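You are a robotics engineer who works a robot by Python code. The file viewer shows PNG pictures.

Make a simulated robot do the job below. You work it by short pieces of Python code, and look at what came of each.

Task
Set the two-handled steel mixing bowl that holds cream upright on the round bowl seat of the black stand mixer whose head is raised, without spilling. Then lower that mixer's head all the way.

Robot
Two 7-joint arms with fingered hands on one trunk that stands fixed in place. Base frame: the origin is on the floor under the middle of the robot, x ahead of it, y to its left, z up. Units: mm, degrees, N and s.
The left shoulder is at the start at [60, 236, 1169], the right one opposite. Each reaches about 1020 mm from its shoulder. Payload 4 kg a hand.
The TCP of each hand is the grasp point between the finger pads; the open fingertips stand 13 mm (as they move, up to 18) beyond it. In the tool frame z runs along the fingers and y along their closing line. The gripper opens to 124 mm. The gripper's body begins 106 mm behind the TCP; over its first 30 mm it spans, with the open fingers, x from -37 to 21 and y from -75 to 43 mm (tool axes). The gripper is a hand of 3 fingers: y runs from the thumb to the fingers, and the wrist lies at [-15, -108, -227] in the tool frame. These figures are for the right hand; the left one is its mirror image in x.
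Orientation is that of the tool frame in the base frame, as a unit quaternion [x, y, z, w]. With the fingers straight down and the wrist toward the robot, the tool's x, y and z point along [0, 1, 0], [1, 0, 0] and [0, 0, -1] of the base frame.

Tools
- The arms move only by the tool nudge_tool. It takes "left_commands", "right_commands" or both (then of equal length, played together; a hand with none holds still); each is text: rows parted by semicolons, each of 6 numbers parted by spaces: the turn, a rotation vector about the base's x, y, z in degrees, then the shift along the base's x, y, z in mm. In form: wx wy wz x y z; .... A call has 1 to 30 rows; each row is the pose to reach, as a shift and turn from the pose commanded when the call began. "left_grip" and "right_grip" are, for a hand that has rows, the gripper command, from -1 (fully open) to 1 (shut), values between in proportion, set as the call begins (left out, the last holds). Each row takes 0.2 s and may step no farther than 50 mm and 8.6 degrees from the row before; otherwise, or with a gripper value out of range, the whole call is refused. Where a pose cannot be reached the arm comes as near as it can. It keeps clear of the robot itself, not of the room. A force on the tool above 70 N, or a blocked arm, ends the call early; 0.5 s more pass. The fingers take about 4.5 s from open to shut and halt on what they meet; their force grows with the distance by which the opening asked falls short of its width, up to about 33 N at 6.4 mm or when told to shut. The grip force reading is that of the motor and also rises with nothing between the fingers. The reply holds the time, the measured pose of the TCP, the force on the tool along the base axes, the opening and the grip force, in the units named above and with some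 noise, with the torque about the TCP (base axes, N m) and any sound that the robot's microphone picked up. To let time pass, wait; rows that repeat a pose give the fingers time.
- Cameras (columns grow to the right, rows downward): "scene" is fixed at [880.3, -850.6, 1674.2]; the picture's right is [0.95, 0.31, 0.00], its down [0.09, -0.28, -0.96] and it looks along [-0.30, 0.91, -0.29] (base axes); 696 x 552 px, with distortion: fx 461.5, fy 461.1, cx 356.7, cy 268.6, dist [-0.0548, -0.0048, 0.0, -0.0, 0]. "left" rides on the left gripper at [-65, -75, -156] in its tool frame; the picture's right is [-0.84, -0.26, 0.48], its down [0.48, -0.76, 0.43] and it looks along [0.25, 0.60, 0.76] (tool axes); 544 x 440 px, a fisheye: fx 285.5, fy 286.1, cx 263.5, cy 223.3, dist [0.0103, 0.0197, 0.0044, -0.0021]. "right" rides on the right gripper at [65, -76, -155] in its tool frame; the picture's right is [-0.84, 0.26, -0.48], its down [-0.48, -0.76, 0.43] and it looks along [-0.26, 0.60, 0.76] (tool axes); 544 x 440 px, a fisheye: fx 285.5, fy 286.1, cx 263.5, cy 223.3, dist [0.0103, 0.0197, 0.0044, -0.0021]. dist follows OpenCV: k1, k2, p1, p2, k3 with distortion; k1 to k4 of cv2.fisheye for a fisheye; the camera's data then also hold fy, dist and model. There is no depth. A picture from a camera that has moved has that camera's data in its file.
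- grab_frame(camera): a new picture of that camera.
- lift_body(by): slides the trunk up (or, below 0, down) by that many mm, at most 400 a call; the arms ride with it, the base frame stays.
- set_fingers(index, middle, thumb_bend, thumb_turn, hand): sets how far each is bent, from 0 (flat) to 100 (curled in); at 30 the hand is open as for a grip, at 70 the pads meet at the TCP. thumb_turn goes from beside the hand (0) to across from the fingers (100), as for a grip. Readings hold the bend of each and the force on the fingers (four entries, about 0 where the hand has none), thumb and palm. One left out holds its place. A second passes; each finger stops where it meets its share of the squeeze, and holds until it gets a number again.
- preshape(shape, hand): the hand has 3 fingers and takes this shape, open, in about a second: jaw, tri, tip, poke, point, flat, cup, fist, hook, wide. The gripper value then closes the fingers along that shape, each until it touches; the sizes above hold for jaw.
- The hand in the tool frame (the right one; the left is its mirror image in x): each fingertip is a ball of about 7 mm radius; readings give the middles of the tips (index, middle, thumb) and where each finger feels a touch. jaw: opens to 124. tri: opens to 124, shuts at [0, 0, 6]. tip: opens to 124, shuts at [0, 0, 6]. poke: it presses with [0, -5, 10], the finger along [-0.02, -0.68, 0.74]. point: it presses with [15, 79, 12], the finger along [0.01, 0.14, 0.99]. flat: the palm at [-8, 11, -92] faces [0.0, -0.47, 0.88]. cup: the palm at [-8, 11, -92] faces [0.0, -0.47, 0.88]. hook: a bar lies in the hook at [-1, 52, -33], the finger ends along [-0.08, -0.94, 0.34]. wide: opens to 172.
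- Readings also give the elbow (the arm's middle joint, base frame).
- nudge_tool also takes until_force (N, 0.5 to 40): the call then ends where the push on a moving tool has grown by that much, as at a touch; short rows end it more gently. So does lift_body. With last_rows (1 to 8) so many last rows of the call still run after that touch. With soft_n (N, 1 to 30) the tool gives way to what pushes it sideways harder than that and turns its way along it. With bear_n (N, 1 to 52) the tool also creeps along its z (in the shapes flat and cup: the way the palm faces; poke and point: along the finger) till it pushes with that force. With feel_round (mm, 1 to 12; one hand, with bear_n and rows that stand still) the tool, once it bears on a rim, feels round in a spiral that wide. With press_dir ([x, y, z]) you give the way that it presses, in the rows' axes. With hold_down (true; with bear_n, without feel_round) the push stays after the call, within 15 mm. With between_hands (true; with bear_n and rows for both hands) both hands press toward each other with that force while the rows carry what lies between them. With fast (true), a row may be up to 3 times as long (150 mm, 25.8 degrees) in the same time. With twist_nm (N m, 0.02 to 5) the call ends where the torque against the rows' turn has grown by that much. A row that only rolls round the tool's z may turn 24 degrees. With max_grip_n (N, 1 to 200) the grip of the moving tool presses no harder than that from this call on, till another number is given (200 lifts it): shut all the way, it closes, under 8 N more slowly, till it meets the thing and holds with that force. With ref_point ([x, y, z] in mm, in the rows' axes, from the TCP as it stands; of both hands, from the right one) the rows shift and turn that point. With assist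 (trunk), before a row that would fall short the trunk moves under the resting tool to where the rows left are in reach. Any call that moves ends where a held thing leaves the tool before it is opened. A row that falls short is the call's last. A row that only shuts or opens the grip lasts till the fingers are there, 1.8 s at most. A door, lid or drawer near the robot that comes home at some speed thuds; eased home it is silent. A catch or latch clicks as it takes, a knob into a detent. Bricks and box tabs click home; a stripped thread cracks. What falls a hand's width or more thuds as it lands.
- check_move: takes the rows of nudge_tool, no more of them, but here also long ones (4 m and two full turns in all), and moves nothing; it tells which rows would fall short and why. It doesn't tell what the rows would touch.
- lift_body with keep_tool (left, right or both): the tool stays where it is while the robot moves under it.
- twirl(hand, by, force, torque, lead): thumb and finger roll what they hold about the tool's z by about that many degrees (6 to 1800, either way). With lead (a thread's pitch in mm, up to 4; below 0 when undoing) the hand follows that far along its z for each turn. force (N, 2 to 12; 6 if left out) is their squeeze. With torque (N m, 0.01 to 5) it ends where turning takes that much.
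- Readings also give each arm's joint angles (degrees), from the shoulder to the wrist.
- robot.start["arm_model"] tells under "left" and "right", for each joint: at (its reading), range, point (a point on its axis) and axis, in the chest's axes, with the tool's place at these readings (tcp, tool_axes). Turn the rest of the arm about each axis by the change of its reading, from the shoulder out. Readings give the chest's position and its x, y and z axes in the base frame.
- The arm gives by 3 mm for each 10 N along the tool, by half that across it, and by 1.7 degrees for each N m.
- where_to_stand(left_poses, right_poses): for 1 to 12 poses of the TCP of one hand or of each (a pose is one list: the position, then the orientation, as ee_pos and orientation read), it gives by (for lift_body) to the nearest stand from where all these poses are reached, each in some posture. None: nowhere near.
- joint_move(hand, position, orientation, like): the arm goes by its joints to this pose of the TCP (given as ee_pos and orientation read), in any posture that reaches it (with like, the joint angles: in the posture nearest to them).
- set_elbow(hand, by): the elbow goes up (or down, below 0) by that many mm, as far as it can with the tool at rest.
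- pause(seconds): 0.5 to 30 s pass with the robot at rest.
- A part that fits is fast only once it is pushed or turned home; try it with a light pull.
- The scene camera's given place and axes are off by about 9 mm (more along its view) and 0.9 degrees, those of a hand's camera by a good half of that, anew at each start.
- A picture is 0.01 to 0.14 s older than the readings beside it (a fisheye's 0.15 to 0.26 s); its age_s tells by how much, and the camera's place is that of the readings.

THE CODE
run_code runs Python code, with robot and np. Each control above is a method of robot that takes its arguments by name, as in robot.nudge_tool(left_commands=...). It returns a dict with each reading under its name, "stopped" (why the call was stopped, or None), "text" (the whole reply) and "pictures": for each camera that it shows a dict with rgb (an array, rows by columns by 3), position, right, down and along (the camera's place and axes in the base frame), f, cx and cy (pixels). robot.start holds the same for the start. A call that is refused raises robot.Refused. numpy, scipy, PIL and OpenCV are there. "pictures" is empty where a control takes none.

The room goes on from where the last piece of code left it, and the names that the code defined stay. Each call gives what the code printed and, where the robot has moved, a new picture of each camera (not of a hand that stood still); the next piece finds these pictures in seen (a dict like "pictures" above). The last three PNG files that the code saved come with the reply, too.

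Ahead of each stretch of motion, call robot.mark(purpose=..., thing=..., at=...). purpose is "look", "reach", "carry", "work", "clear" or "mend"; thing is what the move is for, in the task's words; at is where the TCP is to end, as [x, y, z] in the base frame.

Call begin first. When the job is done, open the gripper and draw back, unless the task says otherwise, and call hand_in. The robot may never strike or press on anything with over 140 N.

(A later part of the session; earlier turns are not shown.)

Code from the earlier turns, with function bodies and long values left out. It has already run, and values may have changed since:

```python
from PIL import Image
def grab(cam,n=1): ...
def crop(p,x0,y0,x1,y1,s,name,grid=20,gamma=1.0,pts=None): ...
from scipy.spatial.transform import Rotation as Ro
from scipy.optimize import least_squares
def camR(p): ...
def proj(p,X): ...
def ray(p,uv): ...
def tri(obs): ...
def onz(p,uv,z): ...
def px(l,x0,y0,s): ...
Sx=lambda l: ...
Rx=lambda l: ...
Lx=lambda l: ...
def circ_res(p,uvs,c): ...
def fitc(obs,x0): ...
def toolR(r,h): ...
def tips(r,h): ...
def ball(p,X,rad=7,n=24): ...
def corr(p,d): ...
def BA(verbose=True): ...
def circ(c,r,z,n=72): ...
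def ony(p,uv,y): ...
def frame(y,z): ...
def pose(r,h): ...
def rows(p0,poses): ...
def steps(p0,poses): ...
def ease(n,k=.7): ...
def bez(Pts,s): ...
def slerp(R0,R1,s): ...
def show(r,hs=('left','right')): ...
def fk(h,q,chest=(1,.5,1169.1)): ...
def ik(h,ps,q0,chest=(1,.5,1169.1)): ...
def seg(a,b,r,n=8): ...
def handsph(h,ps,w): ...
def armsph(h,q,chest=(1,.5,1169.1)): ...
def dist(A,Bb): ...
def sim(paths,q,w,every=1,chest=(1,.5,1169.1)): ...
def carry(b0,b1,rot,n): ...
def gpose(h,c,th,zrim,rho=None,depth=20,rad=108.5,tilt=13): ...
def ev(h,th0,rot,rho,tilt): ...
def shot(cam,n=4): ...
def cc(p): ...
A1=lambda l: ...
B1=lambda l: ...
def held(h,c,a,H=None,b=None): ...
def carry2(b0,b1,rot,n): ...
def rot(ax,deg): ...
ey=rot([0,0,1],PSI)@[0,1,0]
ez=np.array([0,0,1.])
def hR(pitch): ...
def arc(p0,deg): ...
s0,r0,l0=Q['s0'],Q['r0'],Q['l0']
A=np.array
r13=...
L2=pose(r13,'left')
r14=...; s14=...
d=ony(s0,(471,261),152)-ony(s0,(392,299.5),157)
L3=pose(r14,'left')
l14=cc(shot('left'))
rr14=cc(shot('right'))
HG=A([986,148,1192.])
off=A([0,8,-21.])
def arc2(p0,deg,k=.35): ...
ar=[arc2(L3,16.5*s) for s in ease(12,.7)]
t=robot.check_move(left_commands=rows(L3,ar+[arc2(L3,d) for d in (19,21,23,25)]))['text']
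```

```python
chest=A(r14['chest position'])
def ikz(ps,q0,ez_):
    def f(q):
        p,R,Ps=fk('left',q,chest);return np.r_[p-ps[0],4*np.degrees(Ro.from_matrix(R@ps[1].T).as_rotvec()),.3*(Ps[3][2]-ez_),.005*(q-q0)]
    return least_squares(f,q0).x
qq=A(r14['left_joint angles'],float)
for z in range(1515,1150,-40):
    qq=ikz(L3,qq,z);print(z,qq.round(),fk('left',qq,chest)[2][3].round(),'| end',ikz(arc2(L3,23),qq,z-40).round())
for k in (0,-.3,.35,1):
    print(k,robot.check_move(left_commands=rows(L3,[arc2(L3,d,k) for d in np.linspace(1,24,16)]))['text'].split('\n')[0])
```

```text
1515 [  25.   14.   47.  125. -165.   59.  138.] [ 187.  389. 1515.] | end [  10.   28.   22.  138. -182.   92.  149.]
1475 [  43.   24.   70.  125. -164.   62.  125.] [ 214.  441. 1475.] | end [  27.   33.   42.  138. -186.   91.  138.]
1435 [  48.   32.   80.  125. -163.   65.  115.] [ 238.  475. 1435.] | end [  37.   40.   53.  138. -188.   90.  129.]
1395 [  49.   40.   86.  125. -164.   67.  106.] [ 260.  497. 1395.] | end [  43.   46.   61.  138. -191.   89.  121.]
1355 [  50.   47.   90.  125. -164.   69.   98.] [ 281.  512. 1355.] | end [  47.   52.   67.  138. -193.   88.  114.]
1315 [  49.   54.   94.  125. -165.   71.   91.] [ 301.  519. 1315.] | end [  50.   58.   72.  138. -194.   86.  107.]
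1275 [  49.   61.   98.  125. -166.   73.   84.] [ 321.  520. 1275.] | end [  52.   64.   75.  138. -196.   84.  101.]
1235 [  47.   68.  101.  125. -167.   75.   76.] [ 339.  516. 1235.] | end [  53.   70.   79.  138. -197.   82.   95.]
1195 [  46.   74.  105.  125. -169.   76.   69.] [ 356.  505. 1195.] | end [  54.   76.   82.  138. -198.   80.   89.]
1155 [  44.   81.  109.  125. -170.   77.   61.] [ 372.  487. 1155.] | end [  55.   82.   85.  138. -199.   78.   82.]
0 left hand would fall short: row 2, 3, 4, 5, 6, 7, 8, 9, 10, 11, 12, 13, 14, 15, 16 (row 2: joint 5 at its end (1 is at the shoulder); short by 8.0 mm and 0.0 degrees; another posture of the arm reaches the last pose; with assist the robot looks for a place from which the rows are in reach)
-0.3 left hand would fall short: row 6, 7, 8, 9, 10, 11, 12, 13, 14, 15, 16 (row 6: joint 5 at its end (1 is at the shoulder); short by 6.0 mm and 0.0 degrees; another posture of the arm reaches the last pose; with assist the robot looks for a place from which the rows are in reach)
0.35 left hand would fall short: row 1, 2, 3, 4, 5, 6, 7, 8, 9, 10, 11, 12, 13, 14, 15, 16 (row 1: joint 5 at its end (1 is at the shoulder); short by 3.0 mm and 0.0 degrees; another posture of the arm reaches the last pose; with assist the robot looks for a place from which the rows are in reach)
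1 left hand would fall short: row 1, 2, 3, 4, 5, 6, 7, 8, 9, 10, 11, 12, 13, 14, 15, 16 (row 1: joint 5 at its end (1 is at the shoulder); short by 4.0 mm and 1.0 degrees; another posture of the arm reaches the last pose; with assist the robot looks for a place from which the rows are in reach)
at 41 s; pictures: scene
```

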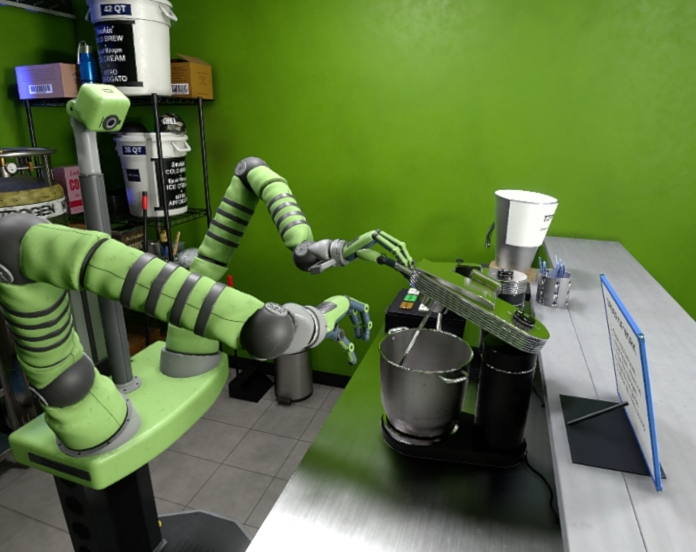

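```python
def arc3(p0,deg,k,yaw,full=22):
    b=p0[0]+p0[1]@off;b2=HG+rot(ey,-deg)@(b-HG);n=rot(ey,22-deg)@ez
    R=rot(n,yaw*min(1,deg/full))@rot(ey,-deg*k)@p0[1]
    return b2-R@off,R
q14=A(r14['left_joint angles'],float)
for k in (0,-.3,-.6):
    for yaw in (0,-6,-12,6):
        print(k,yaw,[ikz(arc3(L3,d,k,yaw),q14,z)[4].round() for d,z in ((11,1515),(23,1495))],robot.check_move(left_commands=rows(L3,[arc3(L3,d,k,yaw) for d in np.linspace(1,24,16)]))['text'].split('\n')[0][:150])
for dz in (-120,-160,-200):
    chest=A(r14['chest position'])+[0,0,dz]
    print(dz,[ikz(arc3(L3,d,.3,0),q14,1505+dz).round() for d in (0,11,23)])
chest=A(r14['chest position'])
```

```text
0 0 [np.float64(-170.0), np.float64(-175.0)] left hand would fall short: row 2, 3, 4, 5, 6, 7, 8, 9, 10, 11, 12, 13, 14, 15, 16 (row 2: joint 5 at its end (1 is at the shoulder); short by 9.0 mm 
0 -6 [np.float64(-174.0), np.float64(-184.0)] left hand would fall short: row 3, 4, 5, 6, 7, 8, 9, 10, 11, 12, 13, 14, 15, 16 (row 3: joint 5 at its end (1 is at the shoulder); short by 11.0 mm an
0 -12 [np.float64(-178.0), np.float64(-193.0)] left hand would fall short: row 2, 3, 4, 5, 6, 7, 8, 9, 10, 11, 12, 13, 14, 15, 16 (row 2: joint 5 at its end (1 is at the shoulder); short by 10.0 mm
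0 6 [np.float64(-166.0), np.float64(-167.0)] left hand would fall short: row 2, 3, 4, 5 (row 2: joint 5 at its end (1 is at the shoulder); short by 4.0 mm and 0.0 degrees; another posture of the 
-0.3 0 [np.float64(-166.0), np.float64(-169.0)] left hand would fall short: row 5, 6, 7, 8, 9, 10, 11, 12, 13, 14, 15, 16 (row 5: joint 5 at its end (1 is at the shoulder); short by 7.0 mm and 0.0 d
-0.3 -6 [np.float64(-170.0), np.float64(-178.0)] left hand would fall short: row 3, 4, 5, 6, 7, 8, 9, 10, 11, 12, 13, 14, 15, 16 (row 3: joint 5 at its end (1 is at the shoulder); short by 10.0 mm an
-0.3 -12 [np.float64(-175.0), np.float64(-187.0)] left hand would fall short: row 2, 3, 4, 5, 6, 7, 8, 9, 10, 11, 12, 13, 14, 15, 16 (row 2: joint 5 at its end (1 is at the shoulder); short by 7.0 mm 
-0.3 6 [np.float64(-162.0), np.float64(-160.0)] every row is in reach
-0.6 0 [np.float64(-162.0), np.float64(-160.0)] every row is in reach
-0.6 -6 [np.float64(-167.0), np.float64(-169.0)] every row is in reach
-0.6 -12 [np.float64(-171.0), np.float64(-179.0)] every row is in reach
-0.6 6 [np.float64(-158.0), np.float64(-153.0)] every row is in reach
-120 [array([  50.,   16.,   83.,  113., -149.,   48.,  115.]), array([  52.,   15.,   80.,  125., -161.,   58.,  128.]), array([  35.,   16.,   57.,  134., -172.,   73.,  139.])]
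-160 [array([  51.,   16.,   87.,  108., -143.,   46.,  108.]), array([  58.,   15.,   89.,  121., -156.,   54.,  122.]), array([  47.,   15.,   72.,  131., -168.,   67.,  135.])]
-200 [array([  50.,   17.,   89.,  103., -137.,   44.,   99.]), array([  61.,   15.,   95.,  117., -150.,   51.,  116.]), array([  56.,   15.,   85.,  128., -164.,   62.,  130.])]
at 41 s; pictures: scene
```

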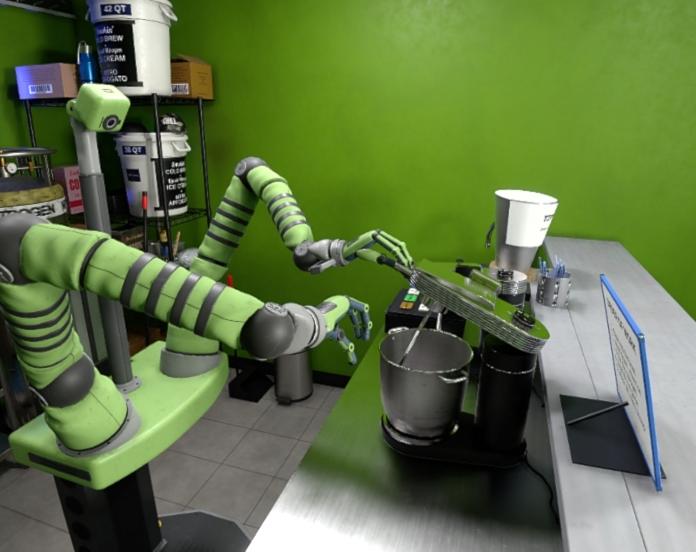

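```python
K,YW=-.35,6
ar=[arc3(L3,16.5*s,K,YW) for s in ease(12,.7)]
t=robot.check_move(left_commands=rows(L3,ar+[arc3(L3,d,K,YW) for d in (19,21,23,25)]))['text'];print(t)
if t.startswith('every row'):
    robot.mark(purpose='work',thing="head of the black stand mixer",at=arc3(L3,22,K,YW)[0].round().tolist())
    r15=robot.nudge_tool(left_commands=rows(L3,ar));show(r15,('left',))
    print(ar[-1][0],pose(r15,'left')[0]-ar[-1][0],np.degrees(Ro.from_matrix(pose(r15,'left')[1]@ar[-1][1].T).as_rotvec()))
    s15=cc(shot('scene'));crop(s15,330,230,570,470,5,'b.png',grid=10,gamma=.7)
```

```text
every row is in reach
left fingertips at the last pose, as now bent (base frame): [[649.0, 153.0, 1206.0], [647.0, 168.0, 1205.0], [646.0, 161.0, 1195.0]]
t 43.7 stopped None
left_ee_pos: [657.6, 156.6, 1256.7]
left_orientation: [0.601, 0.626, 0.364, 0.339]
left_contact_force: [11.5, -8.0, -6.8]
left_torque: [0.09, -0.09, 0.28]
left_width: 0.4
left_grip_force: 32.2
left_shape: jaw
left_bend: [72.0, 72.0, 66.0, 100.0]
left_finger forces: [19.6, 0.0, 0.0, 0.0, 25.2, 0.0]
left_fingertips: [[-8.0, -0.6, 3.8], [7.3, -1.7, 3.3], [0.3, -11.0, 7.5]]
left_touch: [[-11.9, 13.6, -19.1], -, [-3.1, 3.2, -20.7]]
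left_joint angles: [39.8, 28.6, 66.7, 135.0, -161.5, 75.9, 123.9]
left_elbow: [240.3, 453.6, 1452.4]
left joints allow a turn about the tool's z of: [0.0, -70.0]
trunk travel left (down, up): [-531.0, 59.0]
chest position: [4.7, -1.0, 1167.3]
[ 657.02  156.44 1252.58] [0.58 0.16 4.12] [-0.13 -0.84 -0.16]
at 44 s; pictures: scene, left, b.png
```

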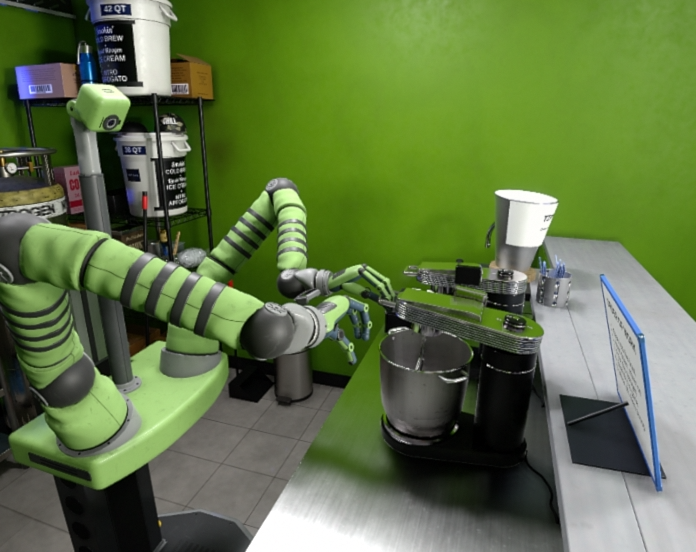

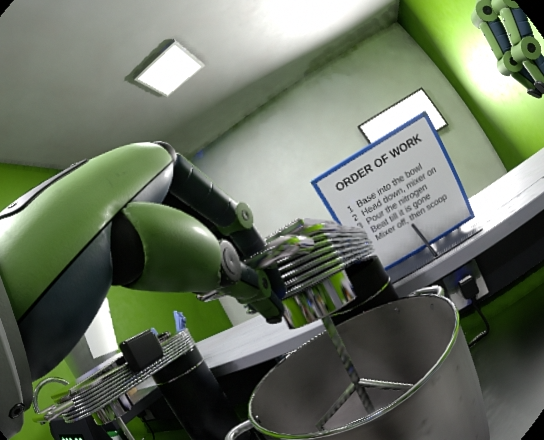

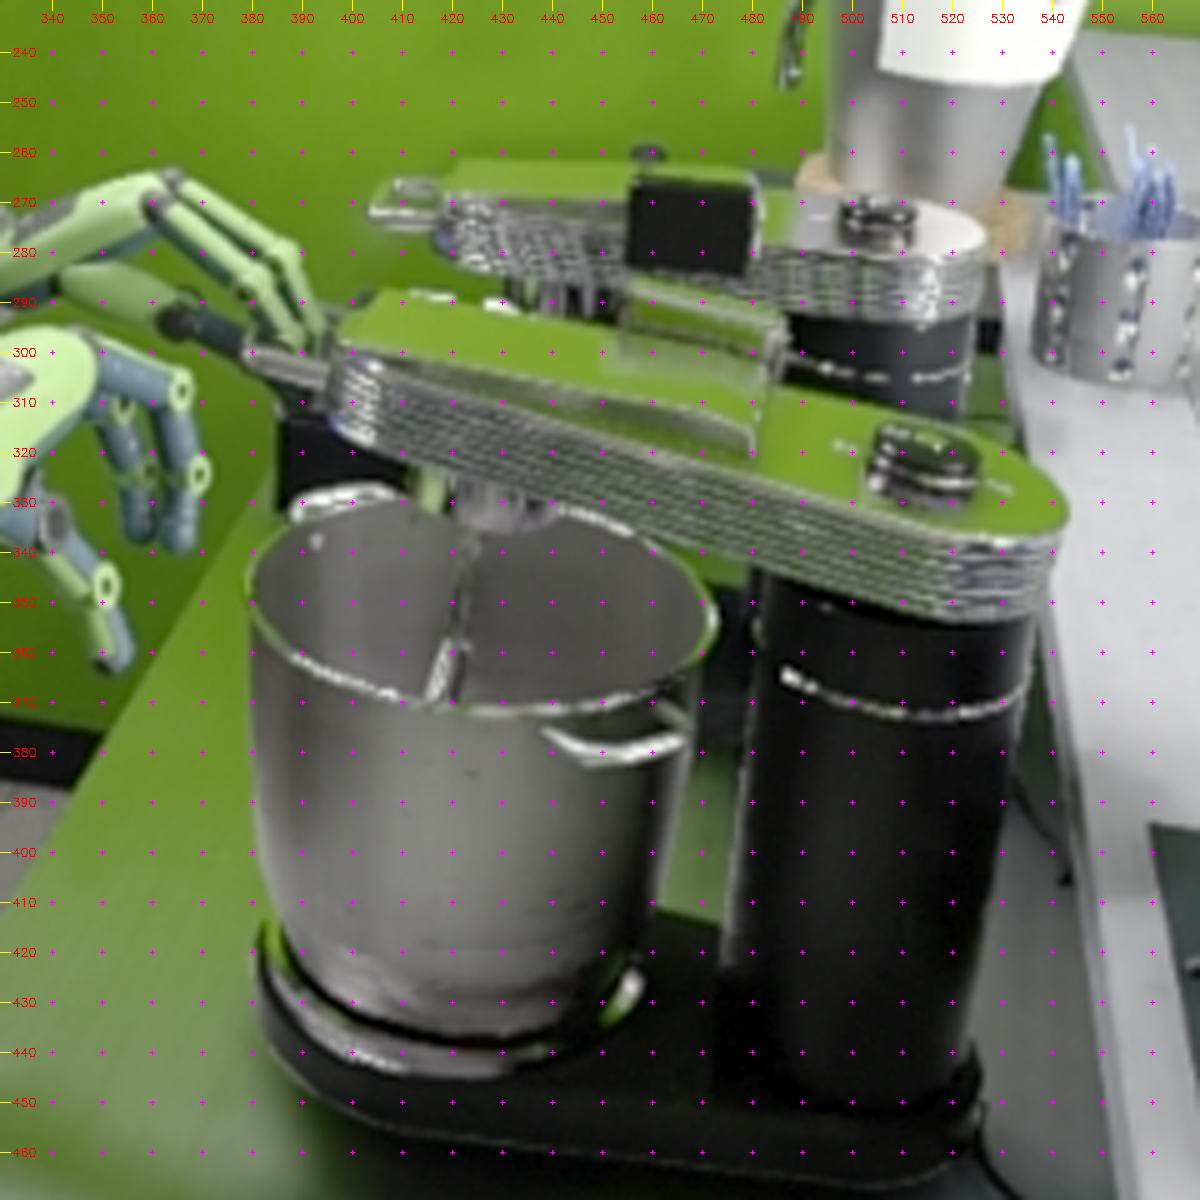

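```python
base=ar[-1]
ar2=[]
for d in np.arange(17.2,26.5,.7):
    p,R=arc3(L3,d,K,YW,full=22);u=min(1,(d-16.5)/3);ar2.append((p+A([1.5,-1.5,0])*u,R))
t=robot.check_move(left_commands=rows(base,ar2))['text'];print(t)
r16=robot.nudge_tool(left_commands=rows(base,ar2),until_force=15);show(r16,('left',))
L4=pose(r16,'left');print('bar',L4[0]+L4[1]@off)
s16=cc(shot('scene'));crop(s16,330,230,570,470,5,'b.png',grid=10,gamma=.7)
```

```text
every row is in reach
left fingertips at the last pose, as now bent (base frame): [[650.0, 151.0, 1198.0], [648.0, 166.0, 1197.0], [647.0, 159.0, 1187.0]]
t 47.2 stopped None
left_ee_pos: [649.0, 156.7, 1205.0]
left_orientation: [0.595, 0.651, 0.341, 0.326]
left_contact_force: [11.4, -3.1, 9.3]
left_torque: [-0.12, 0.35, 0.12]
left_width: 0.4
left_grip_force: 33.2
left_shape: jaw
left_bend: [71.0, 73.0, 75.0, 100.0]
left_finger forces: [23.5, 2.3, 0.0, 0.0, 13.6, 0.0]
left_fingertips: [[-8.6, 2.2, 4.6], [11.0, -4.8, 3.5], [0.0, -2.7, 8.1]]
left_touch: [[-12.9, 18.1, -24.2], [12.8, 20.2, -19.0], [-3.1, 7.4, -24.0]]
left_joint angles: [37.0, 34.3, 62.8, 137.2, -161.6, 81.9, 124.5]
left_elbow: [273.5, 454.8, 1428.3]
left joints allow a turn about the tool's z of: [0.0, -70.0]
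trunk travel left (down, up): [-531.0, 59.0]
chest position: [2.6, 0.6, 1167.5]
heard: click
bar [ 635.99  156.   1223.31]
at 47 s; pictures: scene, left, b.png
```

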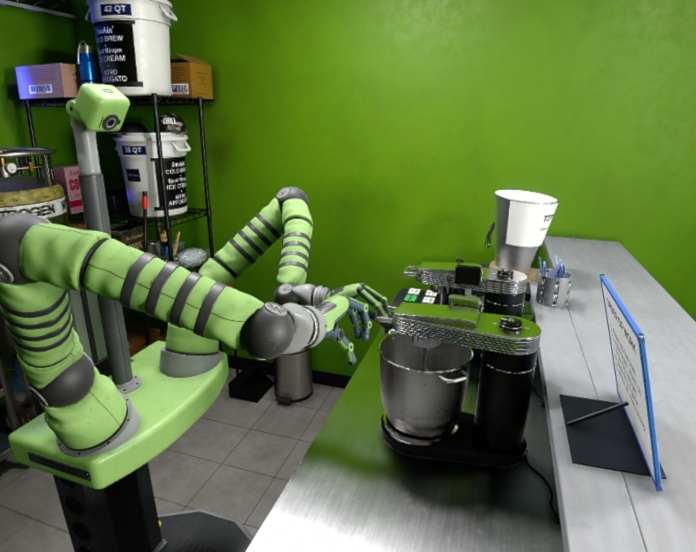

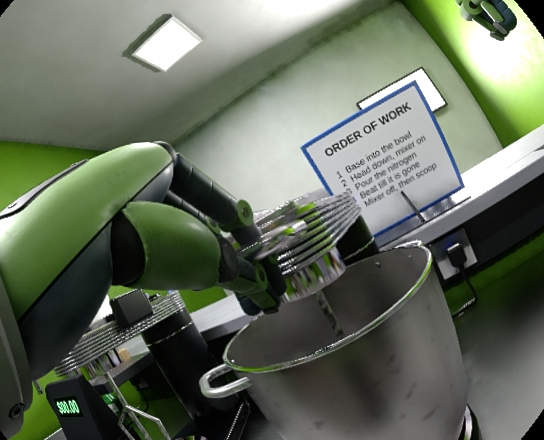

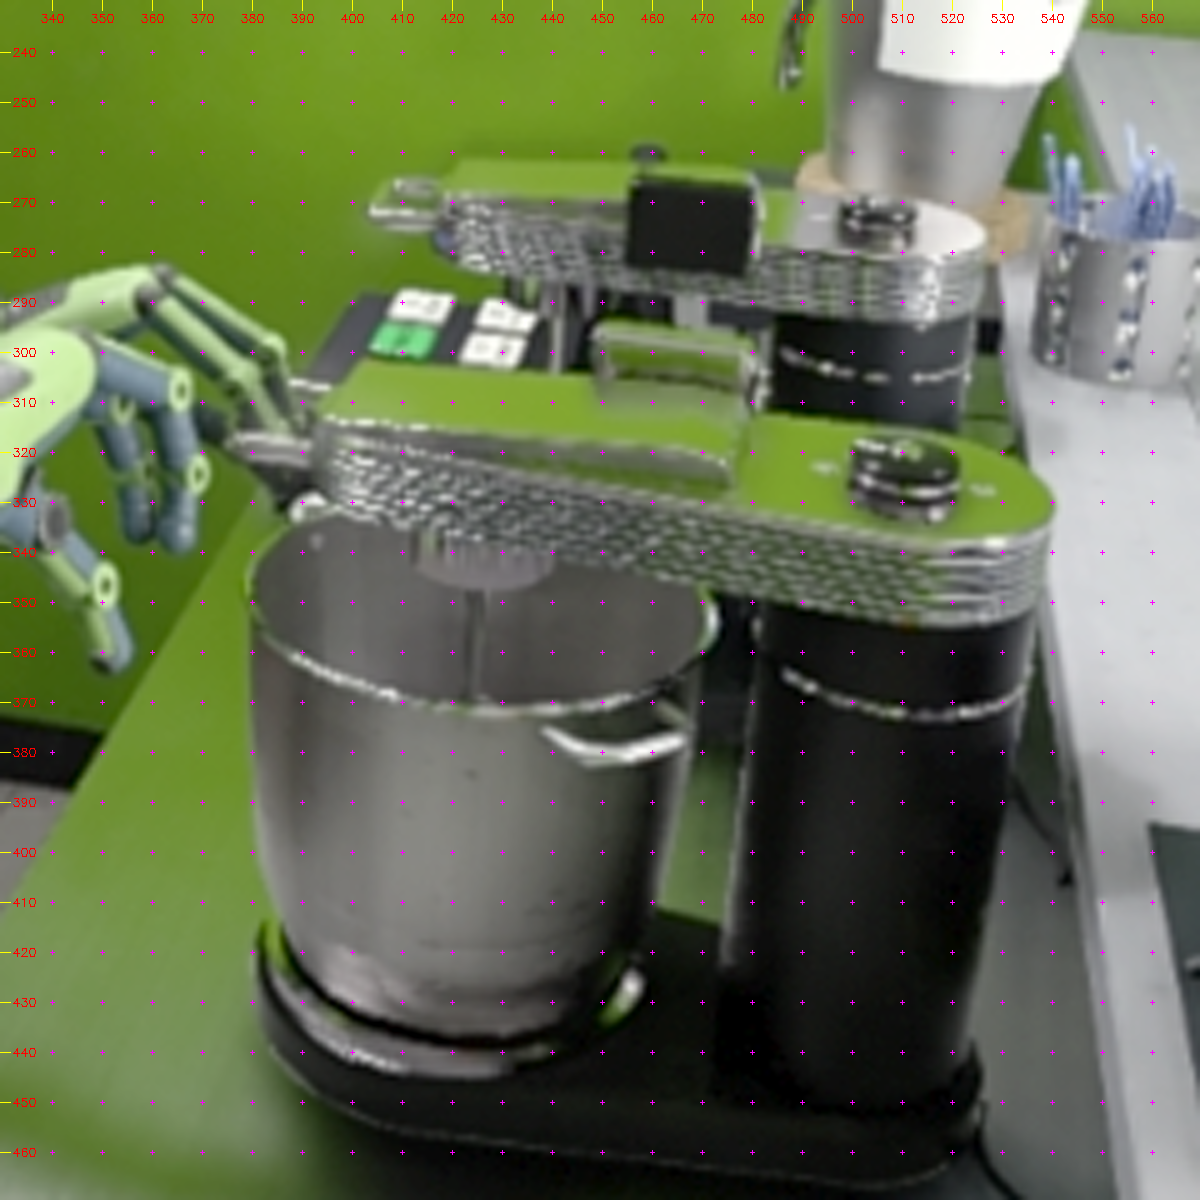

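```python
a,b=ony(s16,(396,313),112),ony(s16,(476,321.3),106);print(a,b,'slope',np.degrees(np.arctan2(a[2]-b[2],b[0]-a[0])))
p,R=L4
p1=p+R@[0,5,-9]
out=[(p+(p1-p)*s,R) for s in (np.arange(1,10)/9)**1.5]
E=(A([570,200,1345.]),rot(ey,14)@R)
out+=[(bez([p1,p1+R@[0,3,-45],p1+R@[0,8,-85],E[0]],s),slerp(R,E[1],s*s)) for s in ease(12,.75)]
t=robot.check_move(left_commands=rows(L4,out))['text'];print(t,steps(L4,out))
if t.startswith('every row'):
    robot.mark(purpose='clear',thing="head of the black stand mixer",at=E[0].round().tolist())
    r17=robot.nudge_tool(left_commands=rows(L4,out),left_grip=0.25);show(r17,('left',))
    s17=cc(shot('scene'));crop(s17,330,230,570,470,5,'b.png',grid=10,gamma=.7)
    df=np.abs(s17['rgb'].astype(int)-s16['rgb']).astype(np.uint8);df0=np.abs(s17['rgb'].astype(int)-s0['rgb']).astype(np.uint8)
    Image.fromarray(np.clip(np.hstack([df,df0]).astype(int)*3,0,255).astype(np.uint8)).save('a.png')
    rr17=cc(shot('right'));crop(rr17,80,90,400,400,3,'c.png',grid=0,gamma=.7)
```

```text
[ 683.89  112.   1254.12] [ 861.14  106.   1260.69] slope -2.1218103041597156
every row is in reach
left fingertips at the last pose, as now bent (base frame): [[573.0, 194.0, 1339.0], [565.0, 214.0, 1336.0], [570.0, 203.0, 1333.0]] (np.float64(19.233948369124008), np.float64(2.118307231385034))
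t 54.7 stopped None
left_ee_pos: [567.2, 203.7, 1340.5]
left_orientation: [0.636, 0.682, 0.27, 0.241]
left_contact_force: [0.4, -0.1, -0.1]
left_torque: [0.02, 0.03, 0.0]
left_width: 45.7
left_grip_force: 0.0
left_shape: jaw
left_bend: [55.0, 55.0, 55.0, 100.0]
left_finger forces: [0.1, 0.1, 0.0, 0.0, 0.1, 0.1]
left_fingertips: [[-7.5, 30.0, 4.9], [8.8, 29.9, 5.6], [0.2, -30.8, 6.2]]
left_joint angles: [85.3, 24.1, 124.4, 132.3, -118.3, 59.1, 94.7]
left_elbow: [104.6, 492.9, 1472.5]
left joints allow a turn about the tool's z of: [40.0, -220.0]
trunk travel left (down, up): [-530.0, 60.0]
chest position: [2.0, 0.8, 1167.4]
at 55 s; pictures: scene, left, b.png, a.png, c.png
```

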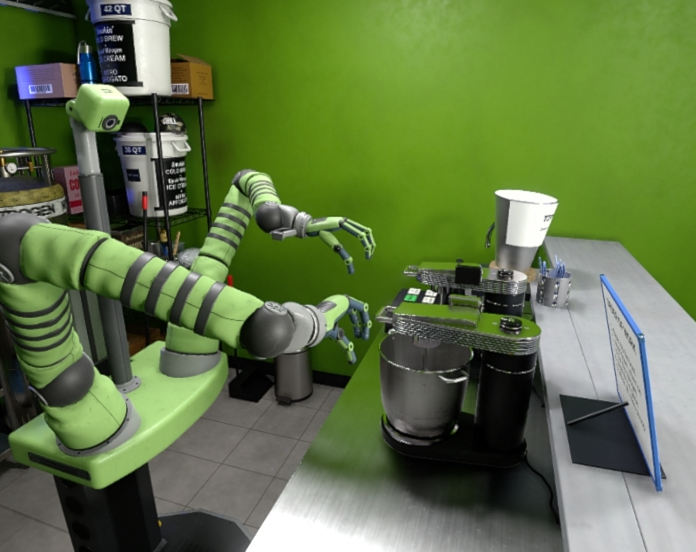

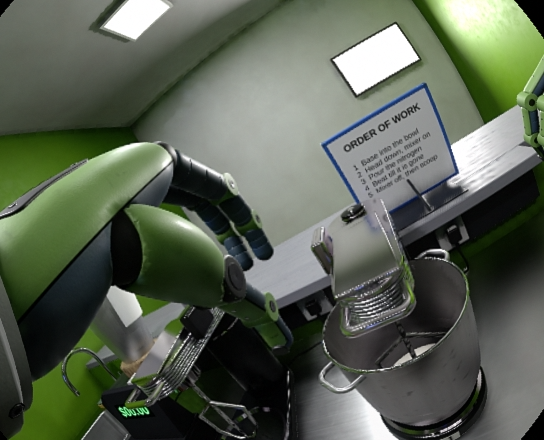

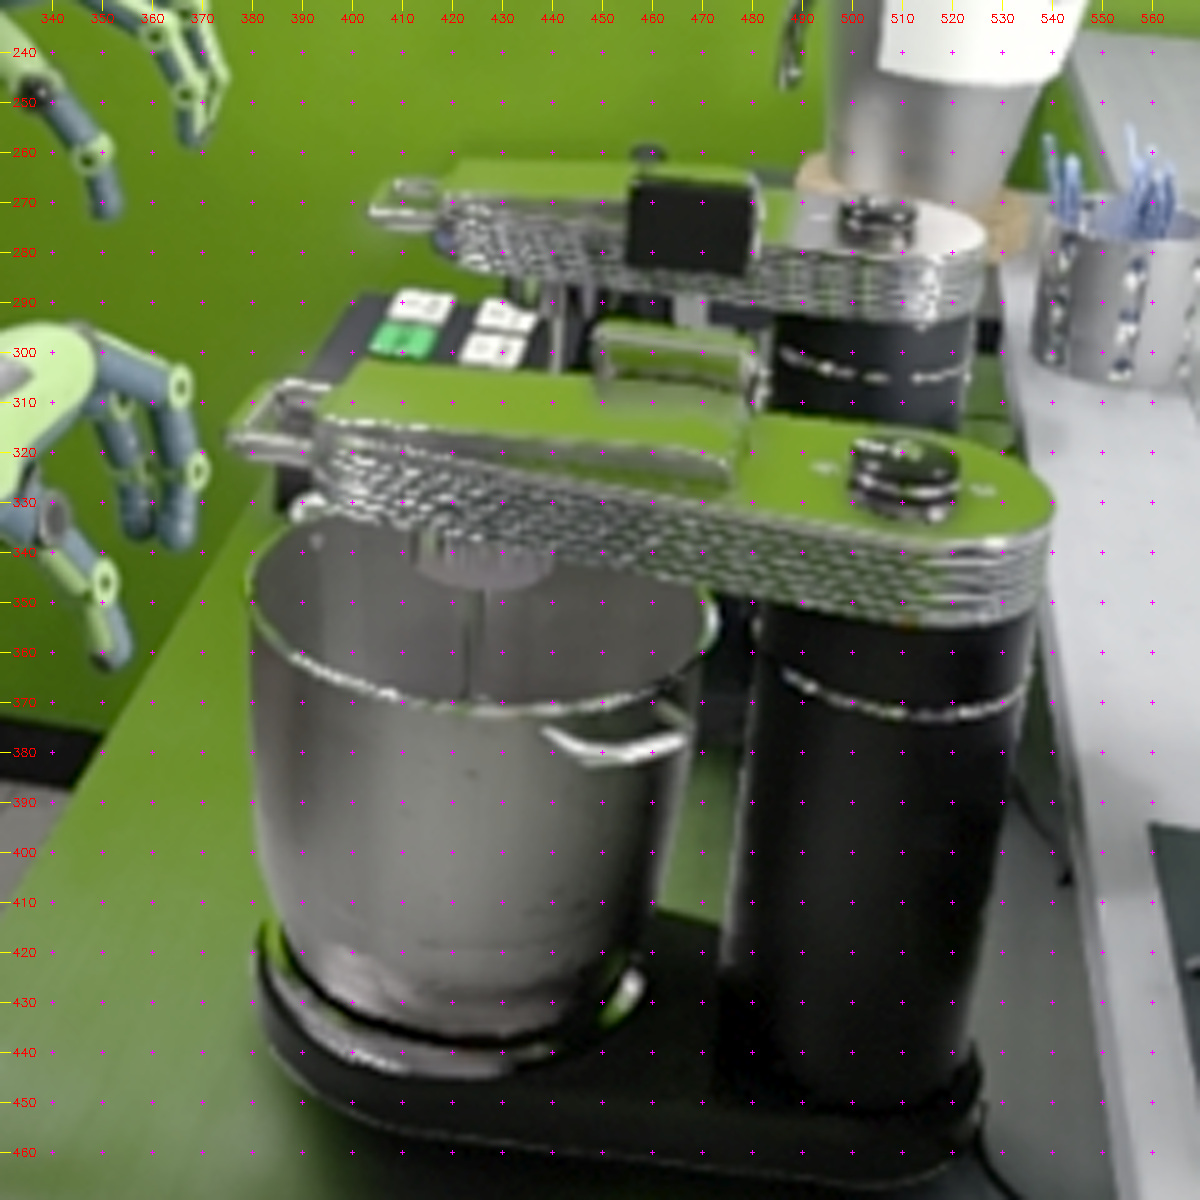

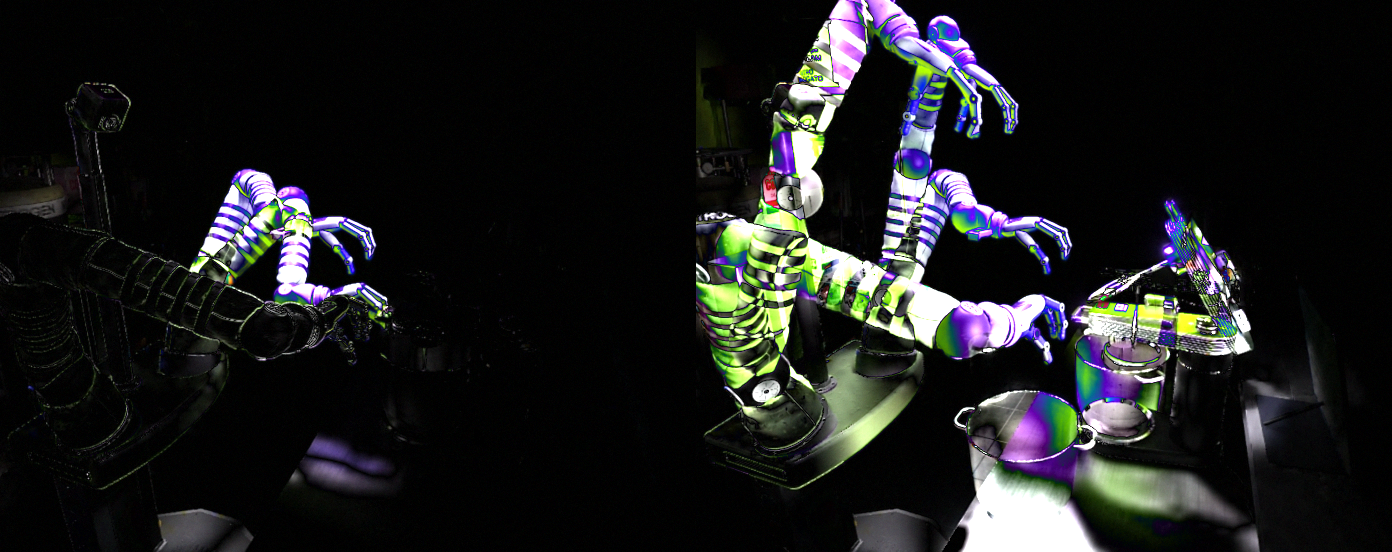

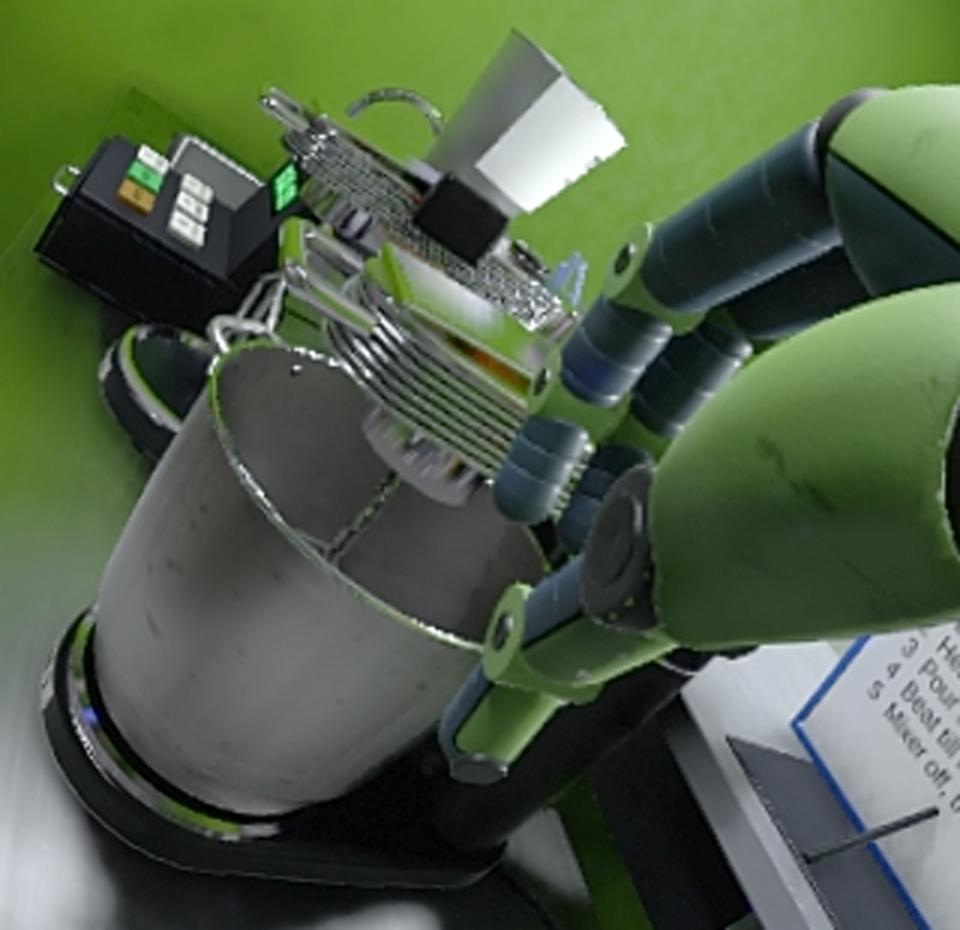

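Request:
hand_in()

```text
Handed in.
```

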